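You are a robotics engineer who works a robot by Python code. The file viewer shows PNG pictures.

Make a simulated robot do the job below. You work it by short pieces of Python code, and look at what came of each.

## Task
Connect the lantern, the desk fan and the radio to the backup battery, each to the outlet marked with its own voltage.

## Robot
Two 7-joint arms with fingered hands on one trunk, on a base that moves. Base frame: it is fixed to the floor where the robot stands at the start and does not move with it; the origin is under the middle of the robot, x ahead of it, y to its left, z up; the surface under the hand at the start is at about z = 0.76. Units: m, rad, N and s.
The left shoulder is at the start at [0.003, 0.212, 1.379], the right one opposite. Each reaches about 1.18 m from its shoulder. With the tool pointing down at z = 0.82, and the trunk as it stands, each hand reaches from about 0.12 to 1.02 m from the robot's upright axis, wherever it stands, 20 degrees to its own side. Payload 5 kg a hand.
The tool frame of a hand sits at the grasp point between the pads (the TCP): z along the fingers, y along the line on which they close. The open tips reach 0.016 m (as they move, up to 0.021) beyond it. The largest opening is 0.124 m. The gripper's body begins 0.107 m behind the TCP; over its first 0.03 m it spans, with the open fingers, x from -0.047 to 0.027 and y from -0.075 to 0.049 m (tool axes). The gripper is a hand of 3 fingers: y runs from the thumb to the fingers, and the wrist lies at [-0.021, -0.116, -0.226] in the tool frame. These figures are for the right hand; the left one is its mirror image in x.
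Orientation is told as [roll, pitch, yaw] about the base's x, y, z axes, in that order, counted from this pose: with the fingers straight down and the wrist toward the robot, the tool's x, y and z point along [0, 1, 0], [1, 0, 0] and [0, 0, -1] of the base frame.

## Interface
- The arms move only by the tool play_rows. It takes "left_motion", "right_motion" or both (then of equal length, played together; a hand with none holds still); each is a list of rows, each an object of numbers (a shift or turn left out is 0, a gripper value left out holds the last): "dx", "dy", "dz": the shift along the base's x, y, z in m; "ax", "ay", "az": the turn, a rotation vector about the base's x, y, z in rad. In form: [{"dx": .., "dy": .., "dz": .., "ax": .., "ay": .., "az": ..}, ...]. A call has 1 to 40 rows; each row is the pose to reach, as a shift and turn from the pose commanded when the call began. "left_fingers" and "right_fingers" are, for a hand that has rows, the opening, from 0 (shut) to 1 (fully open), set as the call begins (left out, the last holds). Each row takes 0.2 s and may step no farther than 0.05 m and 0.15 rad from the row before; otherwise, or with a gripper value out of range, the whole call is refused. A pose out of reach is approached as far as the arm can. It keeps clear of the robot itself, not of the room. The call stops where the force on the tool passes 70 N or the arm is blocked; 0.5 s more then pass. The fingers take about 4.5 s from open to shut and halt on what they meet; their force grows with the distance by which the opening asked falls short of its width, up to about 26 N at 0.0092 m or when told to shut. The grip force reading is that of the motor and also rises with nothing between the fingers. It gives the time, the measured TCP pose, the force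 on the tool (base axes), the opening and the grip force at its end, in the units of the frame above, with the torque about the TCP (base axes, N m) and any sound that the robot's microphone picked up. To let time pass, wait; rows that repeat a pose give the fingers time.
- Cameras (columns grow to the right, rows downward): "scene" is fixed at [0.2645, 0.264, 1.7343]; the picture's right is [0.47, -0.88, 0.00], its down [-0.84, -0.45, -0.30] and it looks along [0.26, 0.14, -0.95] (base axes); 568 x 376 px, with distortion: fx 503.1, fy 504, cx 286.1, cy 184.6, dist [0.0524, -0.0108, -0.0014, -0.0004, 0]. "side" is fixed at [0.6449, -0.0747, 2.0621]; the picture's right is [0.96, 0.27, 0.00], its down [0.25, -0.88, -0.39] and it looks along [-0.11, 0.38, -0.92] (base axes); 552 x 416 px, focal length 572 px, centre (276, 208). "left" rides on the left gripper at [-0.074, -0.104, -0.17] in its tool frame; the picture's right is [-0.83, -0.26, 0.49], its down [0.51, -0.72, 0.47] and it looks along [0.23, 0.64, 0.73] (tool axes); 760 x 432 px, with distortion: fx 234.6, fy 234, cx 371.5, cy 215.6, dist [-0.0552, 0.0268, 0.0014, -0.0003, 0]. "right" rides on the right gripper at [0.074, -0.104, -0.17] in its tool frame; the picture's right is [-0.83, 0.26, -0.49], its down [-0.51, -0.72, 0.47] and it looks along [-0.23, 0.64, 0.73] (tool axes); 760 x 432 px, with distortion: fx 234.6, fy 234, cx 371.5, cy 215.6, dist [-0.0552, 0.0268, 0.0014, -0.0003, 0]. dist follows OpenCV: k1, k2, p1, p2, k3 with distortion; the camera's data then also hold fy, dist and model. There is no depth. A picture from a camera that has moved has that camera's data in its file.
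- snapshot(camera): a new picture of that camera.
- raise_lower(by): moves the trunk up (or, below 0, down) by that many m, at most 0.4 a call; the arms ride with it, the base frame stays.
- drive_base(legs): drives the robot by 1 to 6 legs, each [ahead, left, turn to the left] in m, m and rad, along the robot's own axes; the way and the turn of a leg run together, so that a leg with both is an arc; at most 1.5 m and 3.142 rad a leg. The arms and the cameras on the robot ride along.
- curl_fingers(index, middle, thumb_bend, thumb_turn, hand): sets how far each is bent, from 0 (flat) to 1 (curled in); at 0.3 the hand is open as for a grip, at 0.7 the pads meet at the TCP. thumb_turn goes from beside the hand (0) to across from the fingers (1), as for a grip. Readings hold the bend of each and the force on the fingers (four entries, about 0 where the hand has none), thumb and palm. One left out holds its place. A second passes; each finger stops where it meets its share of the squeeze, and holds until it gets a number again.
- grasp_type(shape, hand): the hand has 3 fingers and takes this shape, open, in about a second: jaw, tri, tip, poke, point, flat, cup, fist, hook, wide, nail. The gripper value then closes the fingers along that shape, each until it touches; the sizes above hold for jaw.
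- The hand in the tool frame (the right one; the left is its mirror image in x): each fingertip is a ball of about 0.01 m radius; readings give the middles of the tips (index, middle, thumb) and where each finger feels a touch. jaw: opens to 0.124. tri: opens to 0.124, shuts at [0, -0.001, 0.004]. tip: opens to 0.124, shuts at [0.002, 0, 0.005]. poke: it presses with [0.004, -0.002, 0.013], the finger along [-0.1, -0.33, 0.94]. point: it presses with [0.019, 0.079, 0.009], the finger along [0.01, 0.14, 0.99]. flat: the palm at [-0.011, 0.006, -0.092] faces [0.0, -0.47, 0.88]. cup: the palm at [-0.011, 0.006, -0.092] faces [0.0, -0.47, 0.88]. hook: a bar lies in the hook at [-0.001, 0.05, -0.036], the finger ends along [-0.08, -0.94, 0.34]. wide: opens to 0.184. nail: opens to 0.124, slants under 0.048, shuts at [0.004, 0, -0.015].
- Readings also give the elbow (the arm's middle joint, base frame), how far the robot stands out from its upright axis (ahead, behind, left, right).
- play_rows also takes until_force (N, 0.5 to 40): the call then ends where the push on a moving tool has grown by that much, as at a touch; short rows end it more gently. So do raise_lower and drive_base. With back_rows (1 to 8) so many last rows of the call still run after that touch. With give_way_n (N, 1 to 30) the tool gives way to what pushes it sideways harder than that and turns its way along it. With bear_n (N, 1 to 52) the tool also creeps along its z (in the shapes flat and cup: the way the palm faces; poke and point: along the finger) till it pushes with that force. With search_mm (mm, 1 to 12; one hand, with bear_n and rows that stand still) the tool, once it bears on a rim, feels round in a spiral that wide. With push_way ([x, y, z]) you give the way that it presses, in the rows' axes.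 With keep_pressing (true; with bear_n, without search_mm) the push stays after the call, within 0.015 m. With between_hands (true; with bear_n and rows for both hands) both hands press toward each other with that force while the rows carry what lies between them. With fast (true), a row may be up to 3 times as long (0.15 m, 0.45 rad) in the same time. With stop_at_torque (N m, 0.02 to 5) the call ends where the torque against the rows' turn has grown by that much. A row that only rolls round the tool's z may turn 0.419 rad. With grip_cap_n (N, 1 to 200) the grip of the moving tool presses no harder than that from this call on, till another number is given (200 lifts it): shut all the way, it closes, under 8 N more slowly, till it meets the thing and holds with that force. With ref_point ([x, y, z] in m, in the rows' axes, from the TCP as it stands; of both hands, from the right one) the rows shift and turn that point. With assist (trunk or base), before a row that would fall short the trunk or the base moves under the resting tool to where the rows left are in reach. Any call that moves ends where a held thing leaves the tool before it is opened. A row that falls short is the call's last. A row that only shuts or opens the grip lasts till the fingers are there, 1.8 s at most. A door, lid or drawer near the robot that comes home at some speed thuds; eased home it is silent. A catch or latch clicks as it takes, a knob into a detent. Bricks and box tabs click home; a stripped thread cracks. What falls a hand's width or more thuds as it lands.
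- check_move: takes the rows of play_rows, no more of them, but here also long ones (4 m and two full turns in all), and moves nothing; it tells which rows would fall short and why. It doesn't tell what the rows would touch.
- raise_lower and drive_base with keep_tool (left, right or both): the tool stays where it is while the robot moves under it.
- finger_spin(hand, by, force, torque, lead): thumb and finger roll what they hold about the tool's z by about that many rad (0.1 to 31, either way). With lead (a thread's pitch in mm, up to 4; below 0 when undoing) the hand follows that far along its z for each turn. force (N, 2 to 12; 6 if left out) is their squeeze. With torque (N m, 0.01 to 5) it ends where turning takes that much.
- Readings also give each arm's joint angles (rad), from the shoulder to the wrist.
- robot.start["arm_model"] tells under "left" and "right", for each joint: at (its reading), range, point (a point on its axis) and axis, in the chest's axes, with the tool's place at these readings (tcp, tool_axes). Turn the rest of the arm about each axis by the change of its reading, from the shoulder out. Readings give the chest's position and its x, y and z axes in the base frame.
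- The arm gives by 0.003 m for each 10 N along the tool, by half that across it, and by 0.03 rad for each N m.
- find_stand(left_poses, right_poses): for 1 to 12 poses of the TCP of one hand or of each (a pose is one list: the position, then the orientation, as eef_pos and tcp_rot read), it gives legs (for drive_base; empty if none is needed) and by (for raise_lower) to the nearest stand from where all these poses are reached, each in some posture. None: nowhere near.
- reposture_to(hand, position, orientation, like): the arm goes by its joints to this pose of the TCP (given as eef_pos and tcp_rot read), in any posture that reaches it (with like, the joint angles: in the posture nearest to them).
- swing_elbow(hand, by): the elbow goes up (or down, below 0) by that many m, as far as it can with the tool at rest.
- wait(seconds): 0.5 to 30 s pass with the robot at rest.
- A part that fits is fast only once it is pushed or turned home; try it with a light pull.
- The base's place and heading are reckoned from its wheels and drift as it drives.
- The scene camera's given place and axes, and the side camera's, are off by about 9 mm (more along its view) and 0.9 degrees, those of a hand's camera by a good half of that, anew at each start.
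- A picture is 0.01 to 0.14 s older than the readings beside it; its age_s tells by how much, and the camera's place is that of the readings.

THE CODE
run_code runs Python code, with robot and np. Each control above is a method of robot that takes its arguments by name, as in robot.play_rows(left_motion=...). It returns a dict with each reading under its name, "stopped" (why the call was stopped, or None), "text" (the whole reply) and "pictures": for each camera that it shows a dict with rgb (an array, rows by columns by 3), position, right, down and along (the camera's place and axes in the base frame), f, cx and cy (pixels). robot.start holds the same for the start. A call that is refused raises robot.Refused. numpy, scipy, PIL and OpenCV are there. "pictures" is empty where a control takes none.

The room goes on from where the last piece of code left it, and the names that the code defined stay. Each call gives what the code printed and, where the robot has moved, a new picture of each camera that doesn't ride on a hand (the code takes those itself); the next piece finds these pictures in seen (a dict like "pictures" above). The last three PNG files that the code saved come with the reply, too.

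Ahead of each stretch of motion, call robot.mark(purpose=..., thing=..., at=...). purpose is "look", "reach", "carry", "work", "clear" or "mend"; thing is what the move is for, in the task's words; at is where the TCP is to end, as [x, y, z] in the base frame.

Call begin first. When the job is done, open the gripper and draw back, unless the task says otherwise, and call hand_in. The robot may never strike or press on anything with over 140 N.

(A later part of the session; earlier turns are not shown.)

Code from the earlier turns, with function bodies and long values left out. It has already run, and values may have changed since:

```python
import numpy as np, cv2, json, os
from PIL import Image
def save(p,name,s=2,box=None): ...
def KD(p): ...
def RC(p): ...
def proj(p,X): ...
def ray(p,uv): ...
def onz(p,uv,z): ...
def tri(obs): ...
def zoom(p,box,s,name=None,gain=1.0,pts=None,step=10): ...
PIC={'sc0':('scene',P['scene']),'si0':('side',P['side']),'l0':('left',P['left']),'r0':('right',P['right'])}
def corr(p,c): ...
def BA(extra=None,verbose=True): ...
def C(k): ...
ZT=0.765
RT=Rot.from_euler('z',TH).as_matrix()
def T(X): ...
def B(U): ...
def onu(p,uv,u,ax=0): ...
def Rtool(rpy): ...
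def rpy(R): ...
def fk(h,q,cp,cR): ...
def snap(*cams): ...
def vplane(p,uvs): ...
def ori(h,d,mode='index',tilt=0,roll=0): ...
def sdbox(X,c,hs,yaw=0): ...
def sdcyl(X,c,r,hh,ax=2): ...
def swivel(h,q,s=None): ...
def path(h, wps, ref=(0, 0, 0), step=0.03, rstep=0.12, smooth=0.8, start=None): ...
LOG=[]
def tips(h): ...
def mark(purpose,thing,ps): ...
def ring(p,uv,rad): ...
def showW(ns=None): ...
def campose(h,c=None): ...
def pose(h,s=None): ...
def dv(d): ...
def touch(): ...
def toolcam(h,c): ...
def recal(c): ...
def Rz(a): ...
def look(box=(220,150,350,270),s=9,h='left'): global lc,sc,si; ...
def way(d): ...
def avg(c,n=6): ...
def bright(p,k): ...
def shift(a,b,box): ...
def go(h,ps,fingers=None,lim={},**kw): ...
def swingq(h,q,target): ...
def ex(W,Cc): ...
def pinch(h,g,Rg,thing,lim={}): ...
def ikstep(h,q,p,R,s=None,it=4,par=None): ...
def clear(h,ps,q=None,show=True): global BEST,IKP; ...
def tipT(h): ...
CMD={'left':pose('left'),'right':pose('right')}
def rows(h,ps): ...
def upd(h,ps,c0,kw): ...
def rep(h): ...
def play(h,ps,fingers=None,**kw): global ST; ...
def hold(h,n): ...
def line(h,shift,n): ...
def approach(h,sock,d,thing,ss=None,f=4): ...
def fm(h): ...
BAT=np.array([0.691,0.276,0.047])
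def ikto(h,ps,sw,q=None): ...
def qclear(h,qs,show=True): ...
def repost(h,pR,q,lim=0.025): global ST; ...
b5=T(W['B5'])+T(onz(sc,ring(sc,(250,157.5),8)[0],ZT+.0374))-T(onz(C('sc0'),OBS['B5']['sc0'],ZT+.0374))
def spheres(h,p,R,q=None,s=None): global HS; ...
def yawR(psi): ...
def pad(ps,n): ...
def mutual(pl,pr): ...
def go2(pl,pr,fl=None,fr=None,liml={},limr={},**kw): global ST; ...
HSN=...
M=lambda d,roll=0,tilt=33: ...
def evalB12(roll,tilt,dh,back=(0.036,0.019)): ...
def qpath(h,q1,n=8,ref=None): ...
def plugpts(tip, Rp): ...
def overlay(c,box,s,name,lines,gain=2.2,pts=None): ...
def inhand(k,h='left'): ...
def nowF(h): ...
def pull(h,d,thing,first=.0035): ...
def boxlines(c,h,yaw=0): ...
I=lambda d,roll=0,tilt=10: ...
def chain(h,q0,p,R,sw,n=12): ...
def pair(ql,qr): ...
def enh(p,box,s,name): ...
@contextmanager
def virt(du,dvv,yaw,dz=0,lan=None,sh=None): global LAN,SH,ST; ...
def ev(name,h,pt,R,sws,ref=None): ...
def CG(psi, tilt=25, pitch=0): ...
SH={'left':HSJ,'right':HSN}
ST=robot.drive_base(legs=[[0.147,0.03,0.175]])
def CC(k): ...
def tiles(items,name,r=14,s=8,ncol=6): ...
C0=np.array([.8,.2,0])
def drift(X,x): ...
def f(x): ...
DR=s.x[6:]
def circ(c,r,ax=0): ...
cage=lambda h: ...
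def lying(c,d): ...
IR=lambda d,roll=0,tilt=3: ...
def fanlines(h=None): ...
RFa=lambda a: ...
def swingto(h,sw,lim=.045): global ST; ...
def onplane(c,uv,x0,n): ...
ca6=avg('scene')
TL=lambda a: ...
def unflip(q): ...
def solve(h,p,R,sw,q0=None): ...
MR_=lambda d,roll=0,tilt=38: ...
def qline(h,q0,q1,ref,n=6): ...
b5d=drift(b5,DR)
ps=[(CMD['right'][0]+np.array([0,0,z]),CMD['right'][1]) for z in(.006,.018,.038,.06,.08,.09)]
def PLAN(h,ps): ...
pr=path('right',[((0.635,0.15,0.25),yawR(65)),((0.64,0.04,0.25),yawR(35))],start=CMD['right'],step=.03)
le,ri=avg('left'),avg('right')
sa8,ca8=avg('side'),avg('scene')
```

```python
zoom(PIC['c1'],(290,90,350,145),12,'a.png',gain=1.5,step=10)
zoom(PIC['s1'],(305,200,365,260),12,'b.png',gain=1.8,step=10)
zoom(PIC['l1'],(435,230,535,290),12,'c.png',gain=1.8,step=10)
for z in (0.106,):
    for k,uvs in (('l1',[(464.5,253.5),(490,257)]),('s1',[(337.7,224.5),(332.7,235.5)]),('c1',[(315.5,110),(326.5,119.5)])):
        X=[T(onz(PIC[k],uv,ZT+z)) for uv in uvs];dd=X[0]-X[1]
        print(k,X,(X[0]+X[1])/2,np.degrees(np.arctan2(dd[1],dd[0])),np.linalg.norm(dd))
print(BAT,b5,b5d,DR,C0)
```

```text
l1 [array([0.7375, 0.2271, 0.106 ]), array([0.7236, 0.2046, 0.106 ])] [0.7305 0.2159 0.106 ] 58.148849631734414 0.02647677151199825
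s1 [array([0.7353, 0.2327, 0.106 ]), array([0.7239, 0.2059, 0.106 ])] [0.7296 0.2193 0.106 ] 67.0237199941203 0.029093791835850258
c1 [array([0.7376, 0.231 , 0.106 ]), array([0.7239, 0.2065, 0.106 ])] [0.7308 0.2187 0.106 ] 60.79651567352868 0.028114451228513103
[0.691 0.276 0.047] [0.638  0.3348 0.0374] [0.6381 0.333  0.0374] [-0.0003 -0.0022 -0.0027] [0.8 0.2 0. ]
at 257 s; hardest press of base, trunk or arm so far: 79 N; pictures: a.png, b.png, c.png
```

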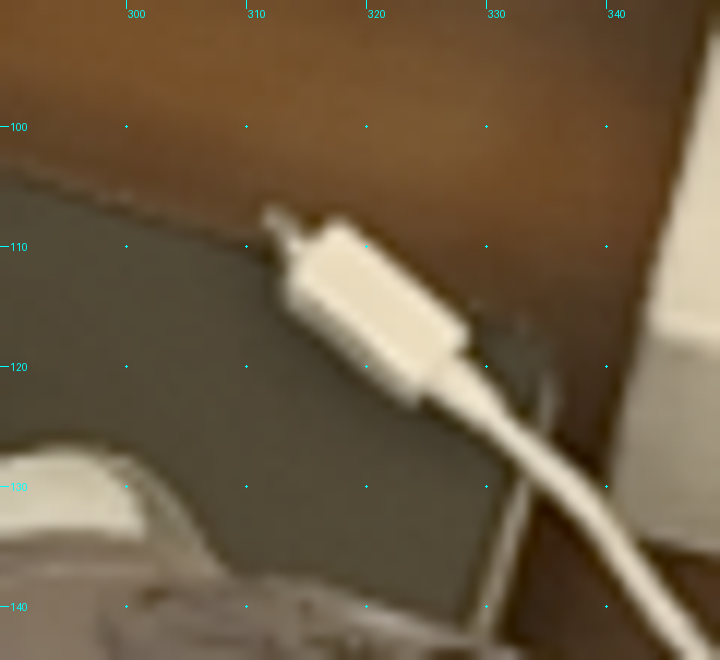

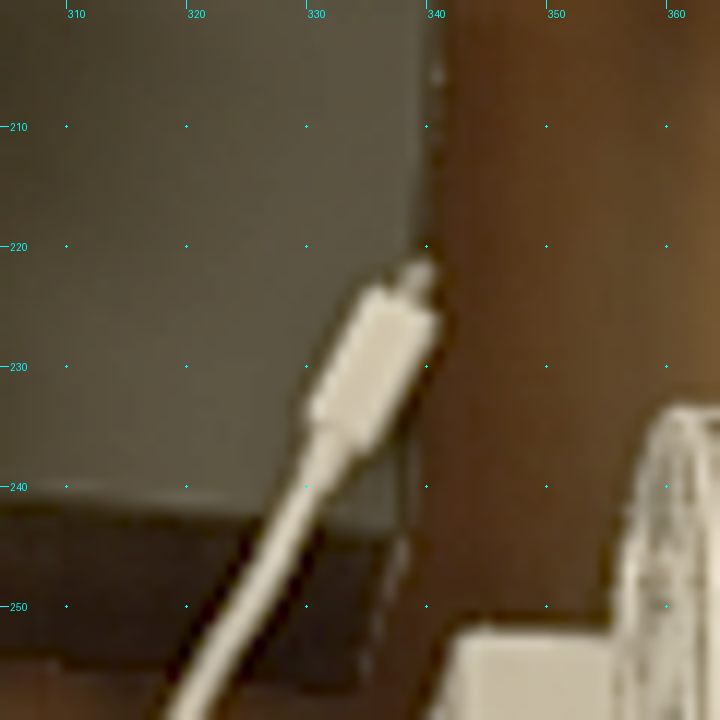

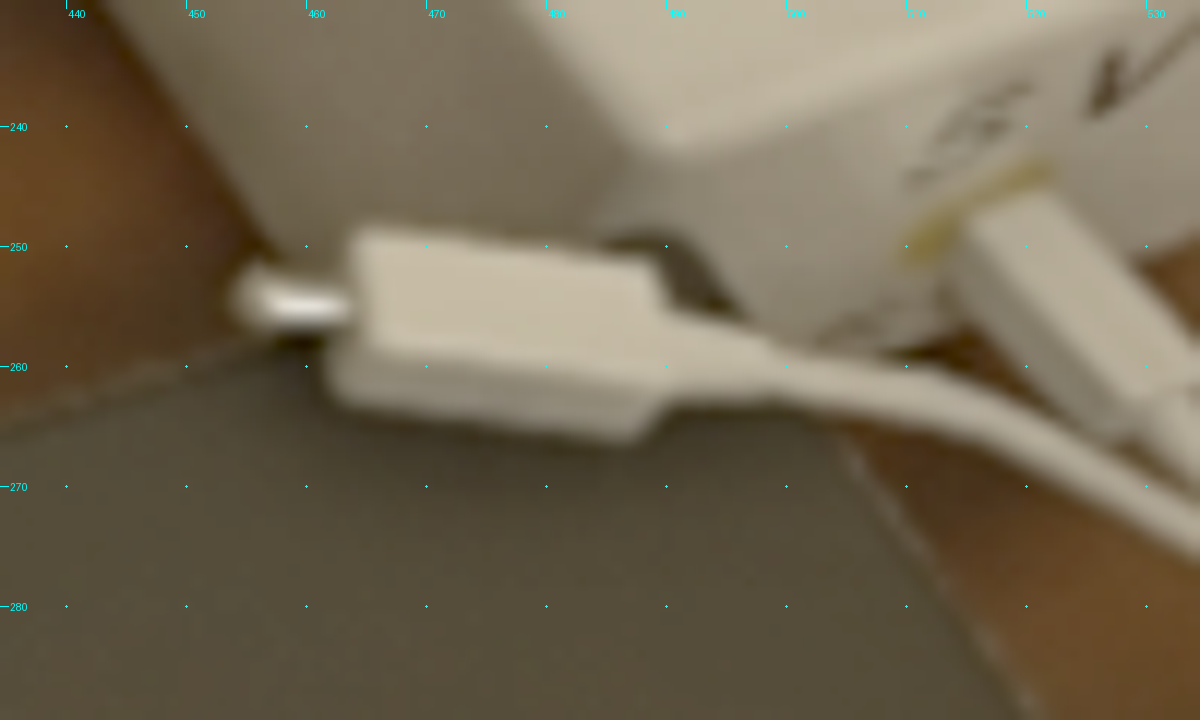

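```python
def desc(h,R):
    Rt=RT.T@R;s=(-1 if h=='left' else 1)
    x=Rt[:,0]*s  # index direction
    d=np.degrees(np.arctan2(x[1],x[0]));tilt=np.degrees(np.arcsin(x[2]))
    return 'idx d %.0f el %.0f  y_z %.0f'%(d,tilt,np.degrees(np.arcsin(Rt[2,1])))
for i,(h,s0,ps,s1) in enumerate(LOG):
    p,R=pose(h,s1)
    f=np.array(s1[h+'_fingertips']);mid=T(p+R@((f[0]+f[2])/2))
    snp='SNAP' if 'snap' in s1['text'] else ''
    print(i,h[0],s1['time'],s1[h+'_shape'],mid.round(3),desc(h,R),'op',s1[h+'_opening'],np.round(s1[h+'_finger forces'],0)[[0,4]],'sw %.0f'%swivel(h,s1[h+'_joint angles'],s1)[0],snp)
```

```text
.038] idx d -1 el -1  y_z -33 op 0.0061 [14. 16.] sw 14 
10 l 40.1 nail [0.612 0.284 0.04 ] idx d -1 el -1  y_z -33 op 0.0063 [14. 19.] sw 13 
11 l 41.9 nail [0.61  0.283 0.04 ] idx d -2 el -1  y_z -33 op 0.0067 [14. 19.] sw 13 
12 l 42.5 nail [0.61  0.283 0.04 ] idx d -2 el -1  y_z -33 op 0.0067 [15. 18.] sw 13 
13 l 43.9 nail [0.61  0.287 0.04 ] idx d -1 el -1  y_z -33 op 0.025 [0. 0.] sw 13 
14 l 47.7 nail [0.551 0.359 0.116] idx d -88 el 3  y_z -7 op 0.025 [0. 0.] sw 52 
15 l 53.2 nail [0.505 0.399 0.035] idx d -166 el 0  y_z -2 op 0.025 [0. 0.] sw 40 
16 l 55.6 nail [0.51  0.4   0.007] idx d -166 el -0  y_z -2 op 0.0245 [2. 0.] sw 40 
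17 l 57.6 nail [0.51  0.401 0.006] idx d -166 el 0  y_z -2 op 0.0096 [9. 6.] sw 40 
18 l 62.0 nail [0.644 0.449 0.094] idx d -50 el 0  y_z 0 op 0.0065 [13. 13.] sw 13 
19 l 64.3 nail [0.731 0.466 0.039] idx d 4 el 3  y_z -4 op 0.0059 [14. 14.] sw 0 
20 l 66.5 nail [0.757 0.469 0.038] idx d 4 el 3  y_z -4 op 0.0071 [15. 15.] sw -0 
21 l 68.4 nail [0.757 0.468 0.04 ] idx d 4 el 3  y_z -4 op 0.0071 [14. 15.] sw -0 
22 l 70.8 nail [0.761 0.47  0.041] idx d 4 el 3  y_z -4 op 0.007 [14. 14.] sw -1 
23 l 73.2 nail [0.762 0.466 0.043] idx d 4 el 3  y_z -4 op 0.0068 [15. 14.] sw -1 
24 l 74.2 nail [0.761 0.465 0.043] idx d 4 el 3  y_z -4 op 0.0064 [14. 14.] sw -1 
25 l 76.6 nail [0.736 0.468 0.042] idx d 4 el 3  y_z -4 op 0.0064 [14. 14.] sw -0 
26 l 77.6 nail [0.759 0.466 0.04 ] idx d 4 el 3  y_z 2 op 0.0061 [24. 24.] sw 1 
27 l 87.1 nail [0.771 0.463 0.041] idx d 2 el 7  y_z 2 op 0.0061 [21. 30.] sw 1 SNAP
28 l 87.9 nail [0.771 0.462 0.041] idx d 2 el 7  y_z 2 op 0.0061 [22. 30.] sw 5 
29 l 88.6 nail [0.77  0.464 0.04 ] idx d 2 el 7  y_z 2 op 0.0079 [1. 2.] sw 5 
30 l 92.4 nail [0.6   0.303 0.068] idx d 6 el 8  y_z -34 op 0.024 [0. 0.] sw -1 
31 l 93.7 nail [0.606 0.285 0.039] idx d 6 el 8  y_z -34 op 0.024 [0. 0.] sw 5 
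32 l 95.4 nail [0.607 0.285 0.041] idx d 6 el 8  y_z -34 op 0.0064 [18. 16.] sw 5 
33 l 97.7 nail [0.615 0.283 0.041] idx d 6 el 8  y_z -34 op 0.0064 [19. 17.] sw 16 SNAP
34 l 98.5 nail [0.613 0.285 0.04 ] idx d 6 el 8  y_z -34 op 0.0064 [20. 16.] sw 16 
35 l 99.6 nail [0.613 0.285 0.038] idx d 6 el 8  y_z -34 op 0.0245 [0. 0.] sw 16 
36 l 101.1 nail [0.57  0.352 0.103] idx d 6 el 8  y_z -34 op 0.0245 [0. 0.] sw 21 
37 l 108.3 tip [0.515 0.502 0.031] idx d 1 el -23  y_z -0 op 0.0199 [0. 0.] sw -2 
38 l 110.4 tip [0.519 0.504 0.009] idx d 8 el -25  y_z -0 op 0.0208 [0. 0.] sw -5 
39 l 111.7 tip [0.52  0.504 0.009] idx d 8 el -25  y_z -0 op 0.0083 [8. 8.] sw -5 
40 l 113.5 tip [0.519 0.504 0.009] idx d 8 el -25  y_z 0 op 0.0164 [5. 0.] sw -5 
41 l 115.0 tip [0.52  0.504 0.008] idx d 8 el -25  y_z 0 op 0.0055 [13. 10.] sw -4 
42 l 116.2 tip [0.523 0.492 0.043] idx d -9 el -25  y_z 0 op 0.0001 [0. 0.] sw 0 
43 r 116.2 jaw [ 0.636 -0.078  0.278] idx d 85 el 0  y_z 0 op 0.1238 [0. 0.] sw 48 
44 l 121.4 nail [0.518 0.49  0.029] idx d 9 el -27  y_z 0 op 0.0242 [0. 0.] sw -6 
45 r 121.4 jaw [0.523 0.16  0.18 ] idx d 110 el 0  y_z 0 op 0.1238 [0. 0.] sw 49 
46 r 123.2 jaw [0.521 0.158 0.177] idx d 110 el 0  y_z -0 op 0.0806 [14. 22.] sw 49 
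47 r 125.4 jaw [0.477 0.115 0.184] idx d 110 el 0  y_z 0 op 0.0804 [15. 23.] sw 50 
48 r 127.2 jaw [0.477 0.115 0.178] idx d 110 el 0  y_z -0 op 0.0805 [15. 23.] sw 50 
49 r 129.2 jaw [0.478 0.115 0.178] idx d 110 el 0  y_z 0 op 0.1196 [0. 0.] sw 50 
50 r 132.3 jaw [0.708 0.23  0.131] idx d 145 el -0  y_z 0 op 0.1201 [0. 0.] sw 71 
51 l 134.4 nail [0.52  0.491 0.006] idx d 8 el -33  y_z -0 op 0.0237 [2. 0.] sw -5 
52 l 136.7 nail [0.521 0.49  0.006] idx d 8 el -33  y_z -0 op 0.0088 [9. 6.] sw -5 
53 l 137.9 nail [0.521 0.489 0.038] idx d 8 el -33  y_z -0 op 0.0073 [6. 6.] sw -5 
54 l 141.5 nail [0.553 0.449 0.09 ] idx d -85 el -33  y_z 0 op 0.0067 [7. 7.] sw 31 
55 l 146.5 nail [0.596 0.229 0.042] idx d 168 el -32  y_z -12 op 0.0069 [7. 7.] sw 17 
56 r 146.5 jaw [0.707 0.227 0.11 ] idx d 145 el -0  y_z 0 op 0.041 [0. 0.] sw 70 
57 r 147.4 jaw [0.709 0.229 0.11 ] idx d 145 el -0  y_z 0 op 0.0384 [0. 0.] sw 70 
58 r 148.3 jaw [0.709 0.23  0.109] idx d 145 el 0  y_z 0 op 0.0388 [ 7. 13.] sw 70 
59 l 150.7 nail [0.605 0.226 0.044] idx d 168 el -32  y_z -12 op 0.0064 [11. 11.] sw 17 
60 l 151.6 nail [0.607 0.225 0.047] idx d 169 el -32  y_z -12 op 0.0068 [18. 18.] sw 17 
61 l 153.3 nail [0.61  0.224 0.044] idx d 169 el -32  y_z -12 op 0.0065 [22. 22.] sw 17 
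62 l 154.7 nail [0.613 0.226 0.044] idx d 168 el -32  y_z -12 op 0.0067 [22. 24.] sw 17 SNAP
63 l 155.3 nail [0.613 0.226 0.044] idx d 169 el -32  y_z -12 op 0.0061 [22. 22.] sw 18 
64 l 156.0 nail [0.611 0.226 0.044] idx d 169 el -32  y_z -12 op 0.0055 [17. 18.] sw 18 
65 l 156.7 nail [0.611 0.227 0.044] idx d 168 el -32  y_z -12 op 0.0054 [13. 11.] sw 18 
66 l 159.4 nail [0.61  0.225 0.045] idx d 169 el -32  y_z -12 op 0.0227 [0. 0.] sw 18 
67 l 164.4 nail [0.62  0.25  0.291] idx d -102 el 20  y_z 0 op 0.0227 [0. 0.] sw 14 
68 r 164.4 jaw [0.654 0.004 0.167] idx d 40 el 0  y_z 0 op 0.0365 [0. 0.] sw 57 
69 l 173.8 jaw [0.949 0.303 0.266] idx d -88 el 18  y_z 0 op 0.0648 [0. 0.] sw 11 
70 r 173.8 nail [0.796 0.136 0.077] idx d 17 el 5  y_z 4 op 0.0245 [0. 0.] sw 57 
71 l 175.3 jaw [0.954 0.291 0.223] idx d -88 el 18  y_z 0 op 0.0648 [0. 0.] sw 11 
72 r 175.3 nail [0.787 0.145 0.017] idx d 11 el 5  y_z -0 op 0.0245 [0. 0.] sw 64 
73 r 176.9 nail [0.785 0.144 0.006] idx d 11 el 3  y_z 0 op 0.0248 [1. 0.] sw 64 
74 r 179.0 nail [0.786 0.147 0.004] idx d 11 el 3  y_z 0 op 0.0094 [9. 6.] sw 63 
75 r 182.5 nail [0.87  0.115 0.106] idx d 78 el 3  y_z -0 op 0.0067 [13. 13.] sw 83 
76 l 184.7 jaw [0.953 0.291 0.223] idx d -88 el 18  y_z 0 op 0.0276 [14. 21.] sw 11 
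77 l 187.4 jaw [0.952 0.291 0.304] idx d -88 el 18  y_z -0 op 0.0265 [14. 20.] sw 11 
78 l 190.1 jaw [0.941 0.286 0.302] idx d -40 el 18  y_z -0 op 0.0265 [14. 20.] sw 10 
79 l 194.8 jaw [0.97  0.291 0.234] idx d -2 el 18  y_z 0 op 0.0264 [14. 20.] sw 37 
80 l 196.6 jaw [0.97  0.291 0.225] idx d -2 el 18  y_z 0 op 0.0265 [14. 22.] sw 37 
81 l 197.6 jaw [0.969 0.288 0.224] idx d -2 el 18  y_z 0 op 0.0267 [14. 24.] sw 37 
82 l 198.6 jaw [0.968 0.287 0.222] idx d -2 el 18  y_z 0 op 0.0271 [16. 25.] sw 37 
83 r 202.0 nail [0.959 0.215 0.042] idx d 83 el 3  y_z -0 op 0.0068 [14. 14.] sw 77 
84 r 204.1 nail [0.959 0.225 0.04 ] idx d 83 el 3  y_z -0 op 0.0065 [14. 13.] sw 76 
85 r 208.1 nail [0.961 0.232 0.041] idx d 84 el 7  y_z -0 op 0.0056 [24. 24.] sw 74 SNAP
86 r 208.8 nail [0.962 0.232 0.041] idx d 84 el 7  y_z -0 op 0.0056 [23. 24.] sw 74 
87 r 209.7 nail [0.961 0.23  0.04 ] idx d 84 el 7  y_z -0 op 0.0092 [0. 0.] sw 74 
88 r 213.2 nail [0.832 0.02  0.14 ] idx d 88 el 8  y_z 0 op 0.0243 [0. 0.] sw 80 
89 l 216.7 jaw [0.944 0.287 0.295] idx d -40 el 18  y_z 0 op 0.026 [14. 22.] sw 43 
90 l 222.0 jaw [0.964 0.291 0.262] idx d -90 el 18  y_z 2 op 0.0262 [15. 22.] sw 28 
91 l 223.9 jaw [0.966 0.292 0.241] idx d -91 el 18  y_z 5 op 0.0262 [15. 22.] sw 29 
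92 l 225.2 jaw [0.975 0.293 0.236] idx d -91 el 18  y_z 3 op 0.0267 [16. 23.] sw 28 
93 l 227.2 jaw [0.959 0.288 0.302] idx d -90 el 18  y_z 0 op 0.0262 [14. 21.] sw 28 
94 r 233.5 nail [0.844 0.045 0.02 ] idx d -165 el -38  y_z -0 op 0.0243 [0. 0.] sw 61 
95 r 234.9 nail [0.844 0.046 0.008] idx d -165 el -38  y_z -0 op 0.0247 [0. 0.] sw 60 
96 r 237.2 nail [0.844 0.044 0.008] idx d -165 el -38  y_z -0 op 0.0079 [8. 7.] sw 60 
97 r 240.3 nail [ 0.721 -0.011  0.229] idx d -164 el -37  y_z -14 op 0.0057 [7. 6.] sw 61 
98 l 244.8 jaw [0.792 0.114 0.244] idx d -90 el 18  y_z -0 op 0.0262 [14. 20.] sw 29 
99 r 244.8 nail [ 0.636 -0.076  0.278] idx d -169 el -37  y_z -14 op 0.0058 [7. 7.] sw 64 
100 l 246.9 jaw [0.79  0.115 0.227] idx d -90 el 18  y_z -0 op 0.0263 [15. 22.] sw 29 
101 l 248.2 jaw [0.792 0.116 0.225] idx d -90 el 18  y_z -0 op 0.0587 [0. 0.] sw 29 
102 l 249.8 jaw [0.773 0.194 0.268] idx d -92 el 20  y_z 0 op 0.0613 [0. 0.] sw 32 
103 r 257.4 nail [0.622 0.26  0.21 ] idx d -177 el -37  y_z -13 op 0.0253 [0. 0.] sw 60
at 257 s; hardest press of base, trunk or arm so far: 79 N; pictures: none, as the robot has not moved
```

```python
qL0=np.array(ST['left_joint angles']);qR0=np.array(ST['right_joint angles'])
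W2=np.array([0.7305,0.216,0.104])
SH['right']=HSN
for d,t in ((60,3),(70,3),(75,3),(75,8),(80,5)):
    ev('R pick %d %d'%(d,t),'right',W2,IR(d,0,t),[60,80])
g5=b5d-.014*dv(-4)+[0,0,.004]
for roll in (0,15,25,35,45):
    ev('R ins roll %d'%roll,'right',g5,IR(-4,-roll,5),[60,80,100])
    print(desc('right',IR(-4,-roll,5)))
k=SH['left'];SH['left']=HSN
for d,t in ((60,3),(45,3),(45,-5)):
    ev('L pick %d %d'%(d,t),'left',W2,I(d,0,t),[-20,0,20])
for roll in (0,15,33):
    ev('L ins roll %d'%roll,'left',g5,I(-4,roll,8),[-10,0,15,30])
for roll in (0,12):
    ev('L mid ins roll %d'%roll,'left',g5,M(-4,-roll,35),[0,10,20]);print(desc('left',M(-4,-roll,35)))
SH['left']=k
```

```text
R pick 60 3 60 [ 1.02 -0.02 -1.5   1.51  0.27 -1.77  1.88] e0.000 {'bat': (0.0, 'itip'), 'lan': (0.042, 'fore0.3'), 'fan': (0.001, 'ipip')}
R pick 60 3 80 [ 1.25 -0.03 -1.75  1.51  0.55 -1.68  2.11] e0.000 {'bat': (0.0, 'itip'), 'fan': (0.001, 'ipip')}
R pick 70 3 60 [ 1.01  0.02 -1.5   1.56  0.25 -1.68  1.73] e0.000 {'bat': (0.0, 'ttip'), 'lan': (0.044, 'fore0.3'), 'fan': (0.004, 'imcp')}
R pick 70 3 80 [ 1.25  0.01 -1.76  1.56  0.5  -1.58  1.97] e0.000 {'bat': (0.0, 'ttip'), 'fan': (0.004, 'imcp')}
R pick 75 3 60 [ 1.    0.04 -1.48  1.58  0.24 -1.63  1.65] e0.000 {'bat': (0.0, 'ttip'), 'lan': (0.046, 'fore0.3'), 'fan': (0.002, 'mmcp')}
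R pick 75 3 80 [ 1.25  0.03 -1.76  1.58  0.49 -1.53  1.9 ] e0.000 {'bat': (0.0, 'ttip'), 'fan': (0.002, 'mmcp')}
R pick 75 8 60 [ 1.    0.08 -1.49  1.62  0.23 -1.56  1.71] e0.000 {'bat': (0.0, 'ttip'), 'lan': (0.05, 'fore0.5'), 'fan': (0.002, 'imcp')}
R pick 75 8 80 [ 1.24  0.07 -1.76  1.62  0.45 -1.47  1.96] e0.000 {'bat': (0.0, 'ttip'), 'fan': (0.002, 'imcp')}
R pick 80 5 60 [ 1.    0.08 -1.48  1.61  0.24 -1.54  1.6 ] e0.000 {'bat': (0.0, 'ttip'), 'lan': (0.053, 'fore0.3'), 'fan': (-0.001, 'mmcp')}
R pick 80 5 80 [ 1.24  0.07 -1.75  1.61  0.46 -1.45  1.85] e0.000 {'bat': (0.0, 'ttip'), 'fan': (-0.001, 'mmcp')}
R ins roll 0 60 [ 0.99 -0.53 -1.65  0.79  0.75 -1.99 -3.31] e0.000 {'bat': (0.006, 'ipip'), 'lan': (0.017, 'fore0.0'), 'plug9': (0.005, 'idip')}
R ins roll 0 80 [ 1.13 -0.56 -1.9   0.79  1.1  -1.88 -3.22] e0.000 {'bat': (0.006, 'ipip'), 'lan': (0.049, 'fore0.2'), 'plug9': (0.005, 'idip')}
R ins roll 0 100 [ 1.27 -0.61 -2.14  0.79  1.43 -1.75 -3.17] e0.000 {'bat': (0.006, 'ipip'), 'plug9': (0.005, 'idip')}
idx d -4 el 5  y_z 0
R ins roll 15 60 [ 1.01 -0.35 -1.62  1.1   0.82 -1.84 -3.19] e0.000 {'bat': (0.006, 'ipip'), 'lan': (0.008, 'fore0.2'), 'plug9': (-0.003, 'mpip')}
R ins roll 15 80 [ 1.19 -0.38 -1.85  1.1   1.13 -1.69 -3.08] e0.000 {'bat': (0.006, 'ipip'), 'lan': (0.052, 'fore0.2'), 'plug9': (-0.003, 'mpip')}
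R ins roll 15 100 [ 1.37 -0.45 -2.08  1.1   1.42 -1.51 -3.03] e0.000 {'bat': (0.006, 'ipip'), 'plug9': (-0.003, 'mpip')}
idx d -5 el 5  y_z -15
R ins roll 25 60 [ 1.01 -0.25 -1.6   1.25  0.82 -1.71 -3.15] e0.000 {'bat': (0.005, 'tip'), 'lan': (0.008, 'fore0.2'), 'plug9': (-0.009, 'mpip')}
R ins roll 25 80 [ 1.21 -0.28 -1.84  1.25  1.11 -1.53 -3.03] e0.000 {'bat': (0.005, 'tip'), 'lan': (0.051, 'fore0.3'), 'plug9': (-0.009, 'mpip')}
R ins roll 25 100 [ 1.4  -0.36 -2.07  1.25  1.38 -1.33 -2.96] e0.000 {'bat': (0.005, 'tip'), 'plug9': (-0.009, 'mpip')}
idx d -6 el 5  y_z -25
R ins roll 35 60 [ 1.   -0.16 -1.59  1.36  0.82 -1.56 -3.12] e0.000 {'bat': (0.005, 'tip'), 'lan': (0.006, 'fore0.2'), 'plug9': (-0.012, 'mpip')}
R ins roll 35 80 [ 1.21 -0.19 -1.83  1.36  1.07 -1.38 -2.99] e0.000 {'bat': (0.005, 'tip'), 'lan': (0.05, 'fore0.3'), 'plug9': (-0.012, 'mpip')}
R ins roll 35 100 [ 1.41 -0.27 -2.06  1.36  1.31 -1.17 -2.9 ] e0.000 {'bat': (0.005, 'tip'), 'plug9': (-0.012, 'mpip')}
idx d -7 el 4  y_z -35
R ins roll 45 60 [ 0.98 -0.07 -1.58  1.46  0.8  -1.39 -3.11] e0.000 {'bat': (0.005, 'tip'), 'lan': (0.001, 'fore0.3'), 'plug9': (-0.011, 'mpip')}
R ins roll 45 80 [ 1.21 -0.11 -1.84  1.46  1.02 -1.2  -2.95] e0.000 {'bat': (0.005, 'tip'), 'lan': (0.047, 'fore0.3'), 'plug9': (-0.011, 'mpip')}
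R ins roll 45 100 [ 1.41 -0.19 -2.07  1.46  1.22 -0.99 -2.84] e0.000 {'bat': (0.005, 'tip'), 'plug9': (-0.011, 'mpip')}
idx d -8 el 4  y_z -45
L pick 60 3 -20 [ 0.54 -0.26  0.22  1.53 -0.92 -2.32  2.2 ] e0.000 {'bat': (-0.0, 'itip'), 'lan': (-0.043, 'fore0.0'), 'fan': (-0.017, 'ring')}
L pick 60 3 0 [ 0.52 -0.03 -0.05  1.53 -0.46 -2.48  2.49] e0.000 {'bat': (-0.0, 'itip'), 'lan': (-0.03, 'fore0.0'), 'fan': (-0.017, 'ring')}
L pick 60 3 20 [ 0.56  0.2  -0.31  1.53  0.12 -2.52  2.9 ] e0.000 {'bat': (-0.0, 'itip'), 'lan': (0.038, 'fore0.2'), 'fan': (-0.017, 'ring')}
L pick 45 3 -20 [ 0.48 -0.27  0.17  1.6  -0.99 -2.21  1.95] e0.000 {'bat': (-0.0, 'itip'), 'lan': (-0.05, 'fore0.0'), 'fan': (-0.016, 'ring')}
L pick 45 3 0 [ 0.47 -0.04 -0.08  1.6  -0.6  -2.39  2.19] e0.000 {'bat': (-0.0, 'itip'), 'lan': (-0.05, 'fore0.0'), 'fan': (-0.016, 'ring')}
L pick 45 3 20 [ 0.52  0.2  -0.34  1.6  -0.08 -2.48  2.57] e0.000 {'bat': (-0.0, 'itip'), 'lan': (0.018, 'fore0.2'), 'fan': (-0.016, 'ring')}
L pick 45 -5 -20 [ 0.53 -0.25  0.21  1.55 -0.94 -2.29  1.88] e0.000 {'bat': (-0.001, 'itip'), 'lan': (-0.045, 'fore0.0'), 'fan': (-0.013, 'tb')}
L pick 45 -5 0 [ 0.51 -0.03 -0.04  1.55 -0.52 -2.46  2.14] e0.000 {'bat': (-0.001, 'itip'), 'lan': (-0.031, 'fore0.0'), 'fan': (-0.013, 'tb')}
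L pick 45 -5 20 [ 0.55  0.2  -0.31  1.55  0.04 -2.52  2.54] e0.000 {'bat': (-0.001, 'itip'), 'lan': (0.037, 'fore0.2'), 'fan': (-0.013, 'tb')}
L ins roll 0 -10 [-0.02 -0.15  0.19  2.06 -0.72 -1.58  1.28] e0.000 {'bat': (0.006, 'tip'), 'lan': (-0.004, 'fore0.5'), 'plug9': (-0.004, 'tip')}
L ins roll 0 0 [-0.04 -0.02  0.1   2.06 -0.64 -1.67  1.38] e0.000 {'bat': (0.006, 'tip'), 'lan': (0.014, 'fore0.5'), 'plug9': (-0.004, 'tip')}
L ins roll 0 15 [-0.04  0.2  -0.05  2.06 -0.48 -1.8   1.59] e0.000 {'bat': (0.006, 'tip'), 'lan': (0.039, 'fore0.8'), 'plug9': (-0.004, 'tip')}
L ins roll 0 30 [-0.02  0.41 -0.21  2.06 -0.3  -1.88  1.81] e0.000 {'bat': (0.006, 'tip'), 'lan': (0.044, 'wrist'), 'plug9': (-0.004, 'tip')}
L ins roll 15 -10 [ 0.04 -0.17  0.34  2.08 -0.45 -1.68  1.16] e0.000 {'bat': (0.006, 'tip'), 'lan': (0.021, 'fore0.3'), 'plug9': (0.007, 'tip')}
L ins roll 15 0 [-0.   -0.03  0.24  2.08 -0.35 -1.74  1.31] e0.000 {'bat': (0.006, 'tip'), 'lan': (0.047, 'fore0.5'), 'plug9': (0.007, 'tip')}
L ins roll 15 15 [-0.04  0.18  0.1   2.08 -0.19 -1.8   1.53] e0.000 {'bat': (0.006, 'tip'), 'plug9': (0.007, 'tip')}
L ins roll 15 30 [-0.05  0.4  -0.05  2.08 -0.01 -1.82  1.77] e0.000 {'bat': (0.006, 'tip'), 'plug9': (0.007, 'tip')}
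L ins roll 33 -10 [ 0.11 -0.15  0.51  2.04 -0.15 -1.83  1.09] e0.000 {'bat': (0.006, 'tip'), 'lan': (0.05, 'fore0.3'), 'plug9': (0.021, 'tip')}
L ins roll 33 0 [ 0.05 -0.03  0.41  2.04 -0.03 -1.84  1.24] e0.000 {'bat': (0.006, 'tip'), 'plug9': (0.021, 'tip')}
L ins roll 33 15 [-0.02  0.18  0.26  2.04  0.16 -1.83  1.48] e0.000 {'bat': (0.006, 'tip'), 'plug9': (0.021, 'tip')}
L ins roll 33 30 [-0.06  0.38  0.13  2.04  0.33 -1.77  1.71] e0.000 {'bat': (0.006, 'tip'), 'plug9': (0.021, 'tip')}
L mid ins roll 0 0 [ 0.05 -0.04  0.66  1.94  0.88 -1.76 -2.21] e0.000 {'bat': (-0.004, 'mpip'), 'plug9': (0.004, 'idip')}
L mid ins roll 0 10 [-0.02  0.07  0.56  1.94  0.98 -1.64 -2.12] e0.000 {'bat': (-0.004, 'mpip'), 'plug9': (0.004, 'idip')}
L mid ins roll 0 20 [-0.1   0.2   0.45  1.94  1.08 -1.51 -2.04] e0.000 {'bat': (-0.004, 'mpip'), 'plug9': (0.004, 'idip')}
idx d 176 el -35  y_z 0
L mid ins roll 12 0 [ 0.01 -0.06  0.58  2.02  0.69 -1.69 -2.24] e0.000 {'bat': (-0.004, 'mpip'), 'plug9': (-0.004, 'ipip')}
L mid ins roll 12 10 [-0.05  0.06  0.48  2.02  0.78 -1.59 -2.13] e0.000 {'bat': (-0.004, 'mpip'), 'plug9': (-0.004, 'ipip')}
L mid ins roll 12 20 [-0.11  0.19  0.39  2.02  0.86 -1.48 -2.03] e0.000 {'bat': (-0.004, 'mpip'), 'plug9': (-0.004, 'ipip')}
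idx d 168 el -34  y_z -12
at 257 s; hardest press of base, trunk or arm so far: 79 N; pictures: none, as the robot has not moved
```

```python
for d,t in ((62,-8),(62,-14),(68,-8),(68,-14),(72,-10)):
    ev('R pick %d %d'%(d,t),'right',W2,IR(d,0,t),[60,75])
for pt in ([0.69,0.25,0.104],[0.685,0.28,0.104]):
  for d in (20,10,0,-10):
    ev('R put %d'%(d),'right',pt,IR(d,0,-10),[60,75])
k=SH['left'];SH['left']=HSN
for pt in ([0.69,0.25,0.104],[0.685,0.30,0.104]):
  for d,t in ((10,8),(10,15),(-5,8),(-5,15),(-20,8),(-35,8)):
    ev('L pick %d %d'%(d,t),'left',pt,I(d,0,t),[0,15,30])
SH['left']=k
```

```text
R pick 62 -8 60 [ 1.04 -0.09 -1.5   1.4   0.31 -1.87  1.73] e0.000 {'bat': (0.0, 'itip'), 'lan': (0.051, 'fore0.2'), 'fan': (0.004, 'mmcp')}
R pick 62 -8 75 [ 1.2  -0.1  -1.68  1.4   0.55 -1.8   1.89] e0.000 {'bat': (0.0, 'itip'), 'fan': (0.004, 'mmcp')}
R pick 62 -14 60 [ 1.05 -0.14 -1.5   1.32  0.33 -1.93  1.66] e0.000 {'bat': (0.0, 'itip'), 'lan': (0.052, 'fore0.2'), 'fan': (0.003, 'mmcp')}
R pick 62 -14 75 [ 1.21 -0.15 -1.69  1.32  0.58 -1.85  1.82] e0.000 {'bat': (0.0, 'itip'), 'fan': (0.003, 'mmcp')}
R pick 68 -8 60 [ 1.04 -0.07 -1.5   1.44  0.29 -1.82  1.65] e0.000 {'bat': (0.0, 'itip'), 'lan': (0.05, 'fore0.3'), 'fan': (0.002, 'mmcp')}
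R pick 68 -8 75 [ 1.2  -0.07 -1.69  1.44  0.51 -1.75  1.81] e0.000 {'bat': (0.0, 'itip'), 'fan': (0.002, 'mmcp')}
R pick 68 -14 60 [ 1.04 -0.12 -1.5   1.37  0.3  -1.88  1.58] e0.000 {'bat': (0.0, 'itip'), 'lan': (0.05, 'fore0.2'), 'fan': (0.004, 'mmcp')}
R pick 68 -14 75 [ 1.2  -0.12 -1.69  1.37  0.53 -1.82  1.74] e0.000 {'bat': (0.0, 'itip'), 'fan': (0.004, 'mmcp')}
R pick 72 -10 60 [ 1.03 -0.07 -1.5   1.44  0.27 -1.81  1.57] e0.000 {'bat': (0.0, 'itip'), 'lan': (0.049, 'fore0.3'), 'fan': (0.002, 'mmcp')}
R pick 72 -10 75 [ 1.2  -0.07 -1.68  1.44  0.5  -1.74  1.73] e0.000 {'bat': (0.0, 'itip'), 'fan': (0.002, 'mmcp')}
R put 20 60 [ 1.07 -0.31 -1.5   1.07  0.65 -2.12  2.39] e0.000 {'bat': (-0.001, 'itip'), 'fan': (0.051, 'ipip')}
R put 20 75 [ 1.21 -0.32 -1.69  1.07  0.94 -2.02  2.5 ] e0.000 {'bat': (-0.001, 'itip'), 'fan': (0.051, 'ipip')}
R put 10 60 [ 1.08 -0.34 -1.48  0.99  0.74 -2.14  2.54] e0.000 {'bat': (-0.001, 'itip'), 'fan': (0.058, 'ipip')}
R put 10 75 [ 1.22 -0.34 -1.68  0.99  1.03 -2.03  2.63] e0.000 {'bat': (-0.001, 'itip'), 'fan': (0.058, 'ipip')}
R put 0 60 [ 1.1  -0.36 -1.47  0.92  0.85 -2.13  2.69] e0.000 {'bat': (-0.001, 'itip')}
R put 0 75 [ 1.22 -0.36 -1.66  0.92  1.11 -2.04  2.76] e0.000 {'bat': (-0.001, 'itip')}
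R put -10 60 [ 1.12 -0.38 -1.46  0.86  0.95 -2.12 -3.44] e0.000 {'bat': (-0.001, 'itip')}
R put -10 75 [ 1.23 -0.37 -1.66  0.86  1.21 -2.03 -3.38] e0.000 {'bat': (-0.001, 'itip')}
R put 20 60 [ 1.08 -0.39 -1.51  0.98  0.66 -2.1   2.39] e0.000 {'bat': (-0.001, 'itip')}
R put 20 75 [ 1.2  -0.39 -1.7   0.98  0.93 -2.01  2.49] e0.000 {'bat': (-0.001, 'itip')}
R put 10 60 [ 1.09 -0.41 -1.5   0.89  0.75 -2.11  2.53] e0.000 {'bat': (-0.001, 'itip')}
R put 10 75 [ 1.21 -0.42 -1.69  0.89  1.03 -2.02  2.62] e0.000 {'bat': (-0.001, 'itip')}
R put 0 60 [ 1.11 -0.44 -1.49  0.81  0.85 -2.11  2.68] e0.000 {'bat': (-0.001, 'itip')}
R put 0 75 [ 1.21 -0.44 -1.68  0.81  1.11 -2.02  2.74] e0.000 {'bat': (-0.001, 'itip')}
R put -10 60 [ 1.12 -0.46 -1.47  0.74  0.95 -2.1  -3.46] e0.000 {'bat': (-0.001, 'itip')}
R put -10 75 [ 1.22 -0.46 -1.67  0.74  1.21 -2.01 -3.41] e0.000 {'bat': (-0.001, 'itip')}
L pick 10 8 0 [ 0.21 -0.01 -0.1   1.94 -0.74 -2.04  1.63] e0.000 {'bat': (-0.0, 'itip'), 'lan': (-0.069, 'fore0.3'), 'fan': (0.023, 'cam')}
L pick 10 8 15 [ 0.25  0.19 -0.26  1.94 -0.51 -2.16  1.83] e0.000 {'bat': (-0.0, 'itip'), 'lan': (-0.027, 'fore0.3'), 'fan': (0.023, 'cam')}
L pick 10 8 30 [ 0.32  0.39 -0.44  1.94 -0.21 -2.24  2.1 ] e0.000 {'bat': (-0.0, 'itip'), 'lan': (0.015, 'fore0.3'), 'fan': (0.023, 'cam')}
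L pick 10 15 0 [ 0.16 -0.01 -0.12  1.98 -0.75 -1.94  1.72] e0.000 {'bat': (-0.0, 'itip'), 'lan': (-0.063, 'fore0.3'), 'fan': (0.037, 'cam')}
L pick 10 15 15 [ 0.2   0.2  -0.28  1.98 -0.53 -2.08  1.92] e0.000 {'bat': (-0.0, 'itip'), 'lan': (-0.027, 'fore0.5'), 'fan': (0.037, 'cam')}
L pick 10 15 30 [ 0.28  0.4  -0.46  1.98 -0.27 -2.17  2.16] e0.000 {'bat': (-0.0, 'itip'), 'lan': (0.005, 'fore0.5'), 'fan': (0.037, 'cam')}
L pick -5 8 0 [ 0.15 -0.01 -0.08  2.01 -0.7  -1.88  1.42] e0.000 {'bat': (-0.0, 'itip'), 'lan': (-0.052, 'fore0.5'), 'fan': (0.037, 'cam')}
L pick -5 8 15 [ 0.18  0.2  -0.24  2.01 -0.5  -2.01  1.62] e0.000 {'bat': (-0.0, 'itip'), 'lan': (-0.02, 'fore0.5'), 'fan': (0.037, 'cam')}
L pick -5 8 30 [ 0.25  0.4  -0.41  2.01 -0.26 -2.09  1.85] e0.000 {'bat': (-0.0, 'itip'), 'lan': (0.013, 'fore0.5'), 'fan': (0.037, 'cam')}
L pick -5 15 0 [ 0.09 -0.01 -0.08  2.06 -0.69 -1.77  1.5 ] e0.000 {'bat': (-0.0, 'itip'), 'lan': (-0.051, 'fore0.5'), 'fan': (0.057, 'cam')}
L pick -5 15 15 [ 0.13  0.21 -0.24  2.06 -0.51 -1.9   1.7 ] e0.000 {'bat': (-0.0, 'itip'), 'lan': (-0.02, 'fore0.5'), 'fan': (0.057, 'cam')}
L pick -5 15 30 [ 0.2   0.41 -0.41  2.06 -0.31 -1.99  1.93] e0.000 {'bat': (-0.0, 'itip'), 'lan': (0.01, 'fore0.5'), 'fan': (0.057, 'cam')}
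L pick -20 8 0 [ 0.09 -0.   -0.05  2.08 -0.61 -1.72  1.2 ] e0.000 {'bat': (-0.0, 'itip'), 'lan': (-0.039, 'fore0.5')}
L pick -20 8 15 [ 0.12  0.21 -0.19  2.08 -0.45 -1.84  1.4 ] e0.000 {'bat': (-0.0, 'itip'), 'lan': (-0.007, 'fore0.5')}
L pick -20 8 30 [ 0.18  0.42 -0.36  2.08 -0.26 -1.92  1.63] e0.000 {'bat': (-0.0, 'itip'), 'lan': (0.025, 'fore0.5')}
L pick -35 8 0 [ 0.04  0.    0.01  2.13 -0.47 -1.58  0.96] e0.000 {'bat': (-0.0, 'itip'), 'lan': (-0.011, 'fore0.5')}
L pick -35 8 15 [ 0.06  0.22 -0.13  2.13 -0.35 -1.67  1.17] e0.000 {'bat': (-0.0, 'itip'), 'lan': (0.017, 'fore0.5')}
L pick -35 8 30 [ 0.1   0.43 -0.29  2.13 -0.21 -1.74  1.39] e0.000 {'bat': (-0.0, 'itip'), 'lan': (0.042, 'fore0.7')}
L pick 10 8 0 [ 0.19 -0.    0.    1.97 -0.73 -1.98  1.55] e0.000 {'bat': (-0.0, 'itip'), 'lan': (-0.037, 'fore0.3'), 'fan': (0.046, 'cam')}
L pick 10 8 15 [ 0.21  0.2  -0.15  1.97 -0.51 -2.11  1.75] e0.000 {'bat': (-0.0, 'itip'), 'lan': (0.006, 'fore0.3'), 'fan': (0.046, 'cam')}
L pick 10 8 30 [ 0.26  0.4  -0.33  1.97 -0.24 -2.19  2.  ] e0.000 {'bat': (-0.0, 'itip'), 'lan': (0.044, 'fore0.5'), 'fan': (0.046, 'cam')}
L pick 10 15 0 [ 0.14 -0.   -0.01  2.01 -0.73 -1.88  1.64] e0.000 {'bat': (-0.0, 'itip'), 'lan': (-0.035, 'fore0.3'), 'fan': (0.056, 'cam')}
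L pick 10 15 15 [ 0.15  0.2  -0.16  2.01 -0.54 -2.01  1.83] e0.000 {'bat': (-0.0, 'itip'), 'lan': (0.002, 'fore0.5'), 'fan': (0.056, 'cam')}
L pick 10 15 30 [ 0.21  0.41 -0.33  2.01 -0.3  -2.1   2.07] e0.000 {'bat': (-0.0, 'itip'), 'lan': (0.034, 'fore0.5'), 'fan': (0.056, 'cam')}
L pick -5 8 0 [ 0.13 -0.    0.03  2.04 -0.67 -1.82  1.34] e0.000 {'bat': (-0.0, 'itip'), 'lan': (-0.023, 'fore0.3'), 'fan': (0.053, 'cam')}
L pick -5 8 15 [ 0.14  0.21 -0.13  2.04 -0.48 -1.95  1.54] e0.000 {'bat': (-0.0, 'itip'), 'lan': (0.014, 'fore0.5'), 'fan': (0.053, 'cam')}
L pick -5 8 30 [ 0.19  0.42 -0.29  2.04 -0.26 -2.03  1.78] e0.000 {'bat': (-0.0, 'itip'), 'lan': (0.047, 'fore0.5'), 'fan': (0.053, 'cam')}
L pick -5 15 0 [ 0.07 -0.01  0.03  2.08 -0.65 -1.71  1.42] e0.000 {'bat': (-0.0, 'itip'), 'lan': (-0.017, 'fore0.5')}
L pick -5 15 15 [ 0.08  0.21 -0.12  2.08 -0.49 -1.84  1.63] e0.000 {'bat': (-0.0, 'itip'), 'lan': (0.017, 'fore0.5')}
L pick -5 15 30 [ 0.13  0.42 -0.28  2.08 -0.3  -1.93  1.85] e0.000 {'bat': (-0.0, 'itip'), 'lan': (0.047, 'fore0.7')}
L pick -20 8 0 [ 0.07  0.01  0.06  2.1  -0.56 -1.67  1.12] e0.000 {'bat': (-0.0, 'itip'), 'lan': (-0.002, 'fore0.5')}
L pick -20 8 15 [ 0.07  0.21 -0.08  2.1  -0.42 -1.78  1.32] e0.000 {'bat': (-0.0, 'itip'), 'lan': (0.029, 'fore0.5')}
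L pick -20 8 30 [ 0.11  0.43 -0.23  2.1  -0.24 -1.85  1.55] e0.000 {'bat': (-0.0, 'itip')}
L pick -35 8 0 [ 0.03 -0.    0.13  2.14 -0.42 -1.54  0.86] e0.000 {'bat': (-0.0, 'itip'), 'lan': (0.021, 'fore0.5')}
L pick -35 8 15 [ 0.02  0.21 -0.01  2.14 -0.31 -1.62  1.08] e0.000 {'bat': (-0.0, 'itip'), 'lan': (0.053, 'fore0.5')}
L pick -35 8 30 [ 0.04  0.43 -0.16  2.14 -0.18 -1.67  1.31] e0.000 {'bat': (-0.0, 'itip')}
at 257 s; hardest press of base, trunk or arm so far: 79 N; pictures: none, as the robot has not moved
```

```python
k=SH['left'];SH['left']=HSN
for d,t in ((60,-10),(60,-18),(66,-5),(66,-12),(72,0),(72,-10),(80,0)):
    ev('L pick %d %d'%(d,t),'left',W2,M(d,0,t),[25])
for pt in ([0.695,0.25,0.104],[0.70,0.27,0.104],[0.70,0.29,0.104]):
  print(pt)
  for d in (50,35,20,5):
    ev(' L put %d'%(d),'left',pt,M(d,0,-12),[25])
    ev(' L re  %d'%(d),'left',pt,M(d,0,33),[15,25])
SH['left']=k
```

```text
L pick 60 -10 25 [ 0.17  0.38  0.04  1.91  0.75 -1.38 -0.25] e0.000 {'bat': (0.0, 'itip'), 'fan': (0.005, 'ipip')}
L pick 60 -18 25 [ 0.18  0.38  0.07  1.85  0.88 -1.4  -0.25] e0.000 {'bat': (0.0, 'ttip'), 'fan': (0.009, 'ipip')}
L pick 66 -5 25 [ 0.14  0.37  0.    1.97  0.59 -1.35 -0.14] e0.000 {'bat': (0.0, 'itip'), 'fan': (0.007, 'ipip')}
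L pick 66 -12 25 [ 0.15  0.37  0.04  1.93  0.72 -1.35 -0.14] e0.000 {'bat': (0.0, 'ttip'), 'fan': (0.011, 'ipip')}
L pick 72 0 25 [ 0.12  0.37 -0.04  2.02  0.41 -1.34 -0.02] e0.000 {'bat': (0.0, 'itip'), 'fan': (0.01, 'imcp')}
L pick 72 -10 25 [ 0.13  0.37  0.02  1.97  0.61 -1.33 -0.03] e0.000 {'bat': (0.0, 'ttip'), 'fan': (0.015, 'ipip')}
L pick 80 0 25 [ 0.12  0.36 -0.07  2.04  0.31 -1.35  0.14] e0.000 {'bat': (0.0, 'ttip'), 'fan': (0.014, 'imcp')}
[0.695, 0.25, 0.104]
 L put 50 25 [ 0.13  0.38  0.14  1.9   0.91 -1.49 -0.47] e0.000 {'bat': (-0.0, 'itip'), 'fan': (0.04, 'ipip')}
 L re  50 15 [-0.06  0.2   0.03  2.17  0.14 -1.15 -0.72] e0.000 {'bat': (-0.001, 'itip'), 'lan': (0.034, 'cam'), 'fan': (0.043, 'ipip'), 'plug9': (0.059, 'tip')}
 L re  50 25 [-0.06  0.34 -0.06  2.17  0.14 -1.13 -0.55] e0.000 {'bat': (-0.001, 'itip'), 'lan': (0.034, 'cam'), 'fan': (0.043, 'ipip'), 'plug9': (0.059, 'tip')}
 L put 35 25 [ 0.2   0.4   0.11  1.82  1.02 -1.61 -0.69] e0.000 {'bat': (-0.0, 'itip'), 'fan': (0.04, 'ipip')}
 L re  35 15 [-0.05  0.19  0.13  2.14  0.43 -1.18 -1.08] e0.000 {'bat': (-0.001, 'itip'), 'fan': (0.052, 'ipip')}
 L re  35 25 [-0.07  0.33  0.04  2.14  0.44 -1.11 -0.93] e0.000 {'bat': (-0.001, 'itip'), 'fan': (0.052, 'ipip')}
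 L put 20 25 [ 0.28  0.41  0.07  1.73  1.09 -1.74 -0.9 ] e0.000 {'bat': (-0.0, 'itip'), 'fan': (0.039, 'mmcp')}
 L re  20 15 [-0.02  0.18  0.21  2.1   0.68 -1.28 -1.4 ] e0.000 {'bat': (-0.001, 'itip'), 'fan': (0.057, 'mpip')}
 L re  20 25 [-0.04  0.33  0.12  2.1   0.72 -1.18 -1.27] e0.000 {'bat': (-0.001, 'itip'), 'fan': (0.057, 'mpip')}
 L put 5 25 [ 0.35  0.41  0.02  1.65  1.12 -1.87 -1.09] e0.000 {'bat': (-0.0, 'itip'), 'fan': (0.032, 'mmcp')}
 L re  5 15 [ 0.03  0.2   0.26  2.03  0.87 -1.43 -1.65] e0.000 {'bat': (-0.001, 'itip')}
 L re  5 25 [ 0.    0.34  0.16  2.03  0.94 -1.31 -1.55] e0.000 {'bat': (-0.001, 'itip')}
[0.7, 0.27, 0.104]
 L put 50 25 [ 0.14  0.38  0.18  1.87  0.93 -1.51 -0.51] e0.000 {'bat': (-0.0, 'itip'), 'fan': (0.054, 'ipip')}
 L re  50 15 [-0.05  0.19  0.08  2.15  0.18 -1.15 -0.77] e0.000 {'bat': (-0.001, 'itip'), 'lan': (0.054, 'cam'), 'fan': (0.05, 'ipip')}
 L re  50 25 [-0.06  0.34 -0.01  2.15  0.19 -1.12 -0.61] e0.000 {'bat': (-0.001, 'itip'), 'lan': (0.054, 'cam'), 'fan': (0.05, 'ipip')}
 L put 35 25 [ 0.21  0.41  0.14  1.79  1.03 -1.63 -0.72] e0.000 {'bat': (-0.0, 'itip'), 'fan': (0.05, 'ipip')}
 L re  35 15 [-0.04  0.18  0.18  2.13  0.47 -1.19 -1.13] e0.000 {'bat': (-0.001, 'itip'), 'fan': (0.057, 'ipip')}
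 L re  35 25 [-0.06  0.32  0.09  2.13  0.48 -1.12 -0.98] e0.000 {'bat': (-0.001, 'itip'), 'fan': (0.057, 'ipip')}
 L put 20 25 [ 0.29  0.42  0.1   1.7   1.1  -1.76 -0.93] e0.000 {'bat': (-0.0, 'itip'), 'fan': (0.053, 'ipip')}
 L re  20 15 [-0.01  0.19  0.25  2.08  0.71 -1.3  -1.43] e0.000 {'bat': (-0.001, 'itip')}
 L re  20 25 [-0.04  0.33  0.16  2.08  0.76 -1.2  -1.31] e0.000 {'bat': (-0.001, 'itip')}
 L put 5 25 [ 0.36  0.42  0.05  1.62  1.12 -1.89 -1.13] e0.000 {'bat': (-0.0, 'itip'), 'radio': (0.05, 'wrist'), 'fan': (0.046, 'mmcp')}
 L re  5 15 [ 0.05  0.21  0.29  2.01  0.9  -1.45 -1.68] e0.000 {'bat': (-0.001, 'itip')}
 L re  5 25 [ 0.01  0.35  0.2   2.01  0.97 -1.33 -1.59] e0.000 {'bat': (-0.001, 'itip')}
[0.7, 0.29, 0.104]
 L put 50 25 [ 0.14  0.39  0.21  1.86  0.94 -1.52 -0.54] e0.000 {'bat': (-0.0, 'itip')}
 L re  50 15 [-0.05  0.19  0.13  2.15  0.23 -1.15 -0.82] e0.000 {'bat': (-0.001, 'itip')}
 L re  50 25 [-0.07  0.33  0.05  2.15  0.23 -1.12 -0.66] e0.000 {'bat': (-0.001, 'itip')}
 L put 35 25 [ 0.21  0.41  0.18  1.77  1.04 -1.64 -0.76] e0.000 {'bat': (-0.0, 'itip')}
 L re  35 15 [-0.04  0.18  0.22  2.12  0.51 -1.2  -1.17] e0.000 {'bat': (-0.001, 'itip')}
 L re  35 25 [-0.07  0.33  0.13  2.12  0.53 -1.12 -1.02] e0.000 {'bat': (-0.001, 'itip')}
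 L put 20 25 [ 0.29  0.42  0.13  1.68  1.1  -1.77 -0.96] e0.000 {'bat': (-0.0, 'itip')}
 L re  20 15 [-0.    0.19  0.29  2.06  0.75 -1.32 -1.47] e0.000 {'bat': (-0.001, 'itip')}
 L re  20 25 [-0.04  0.33  0.2   2.06  0.79 -1.21 -1.35] e0.000 {'bat': (-0.001, 'itip')}
 L put 5 25 [ 0.36  0.43  0.08  1.6   1.12 -1.91 -1.16] e0.000 {'bat': (-0.0, 'itip'), 'radio': (0.04, 'wrist')}
 L re  5 15 [ 0.05  0.21  0.33  1.99  0.92 -1.48 -1.71] e0.000 {'bat': (-0.001, 'itip')}
 L re  5 25 [ 0.01  0.34  0.24  1.99  0.99 -1.35 -1.62] e0.000 {'bat': (-0.001, 'itip')}
at 257 s; hardest press of base, trunk or arm so far: 79 N; pictures: none, as the robot has not moved
```

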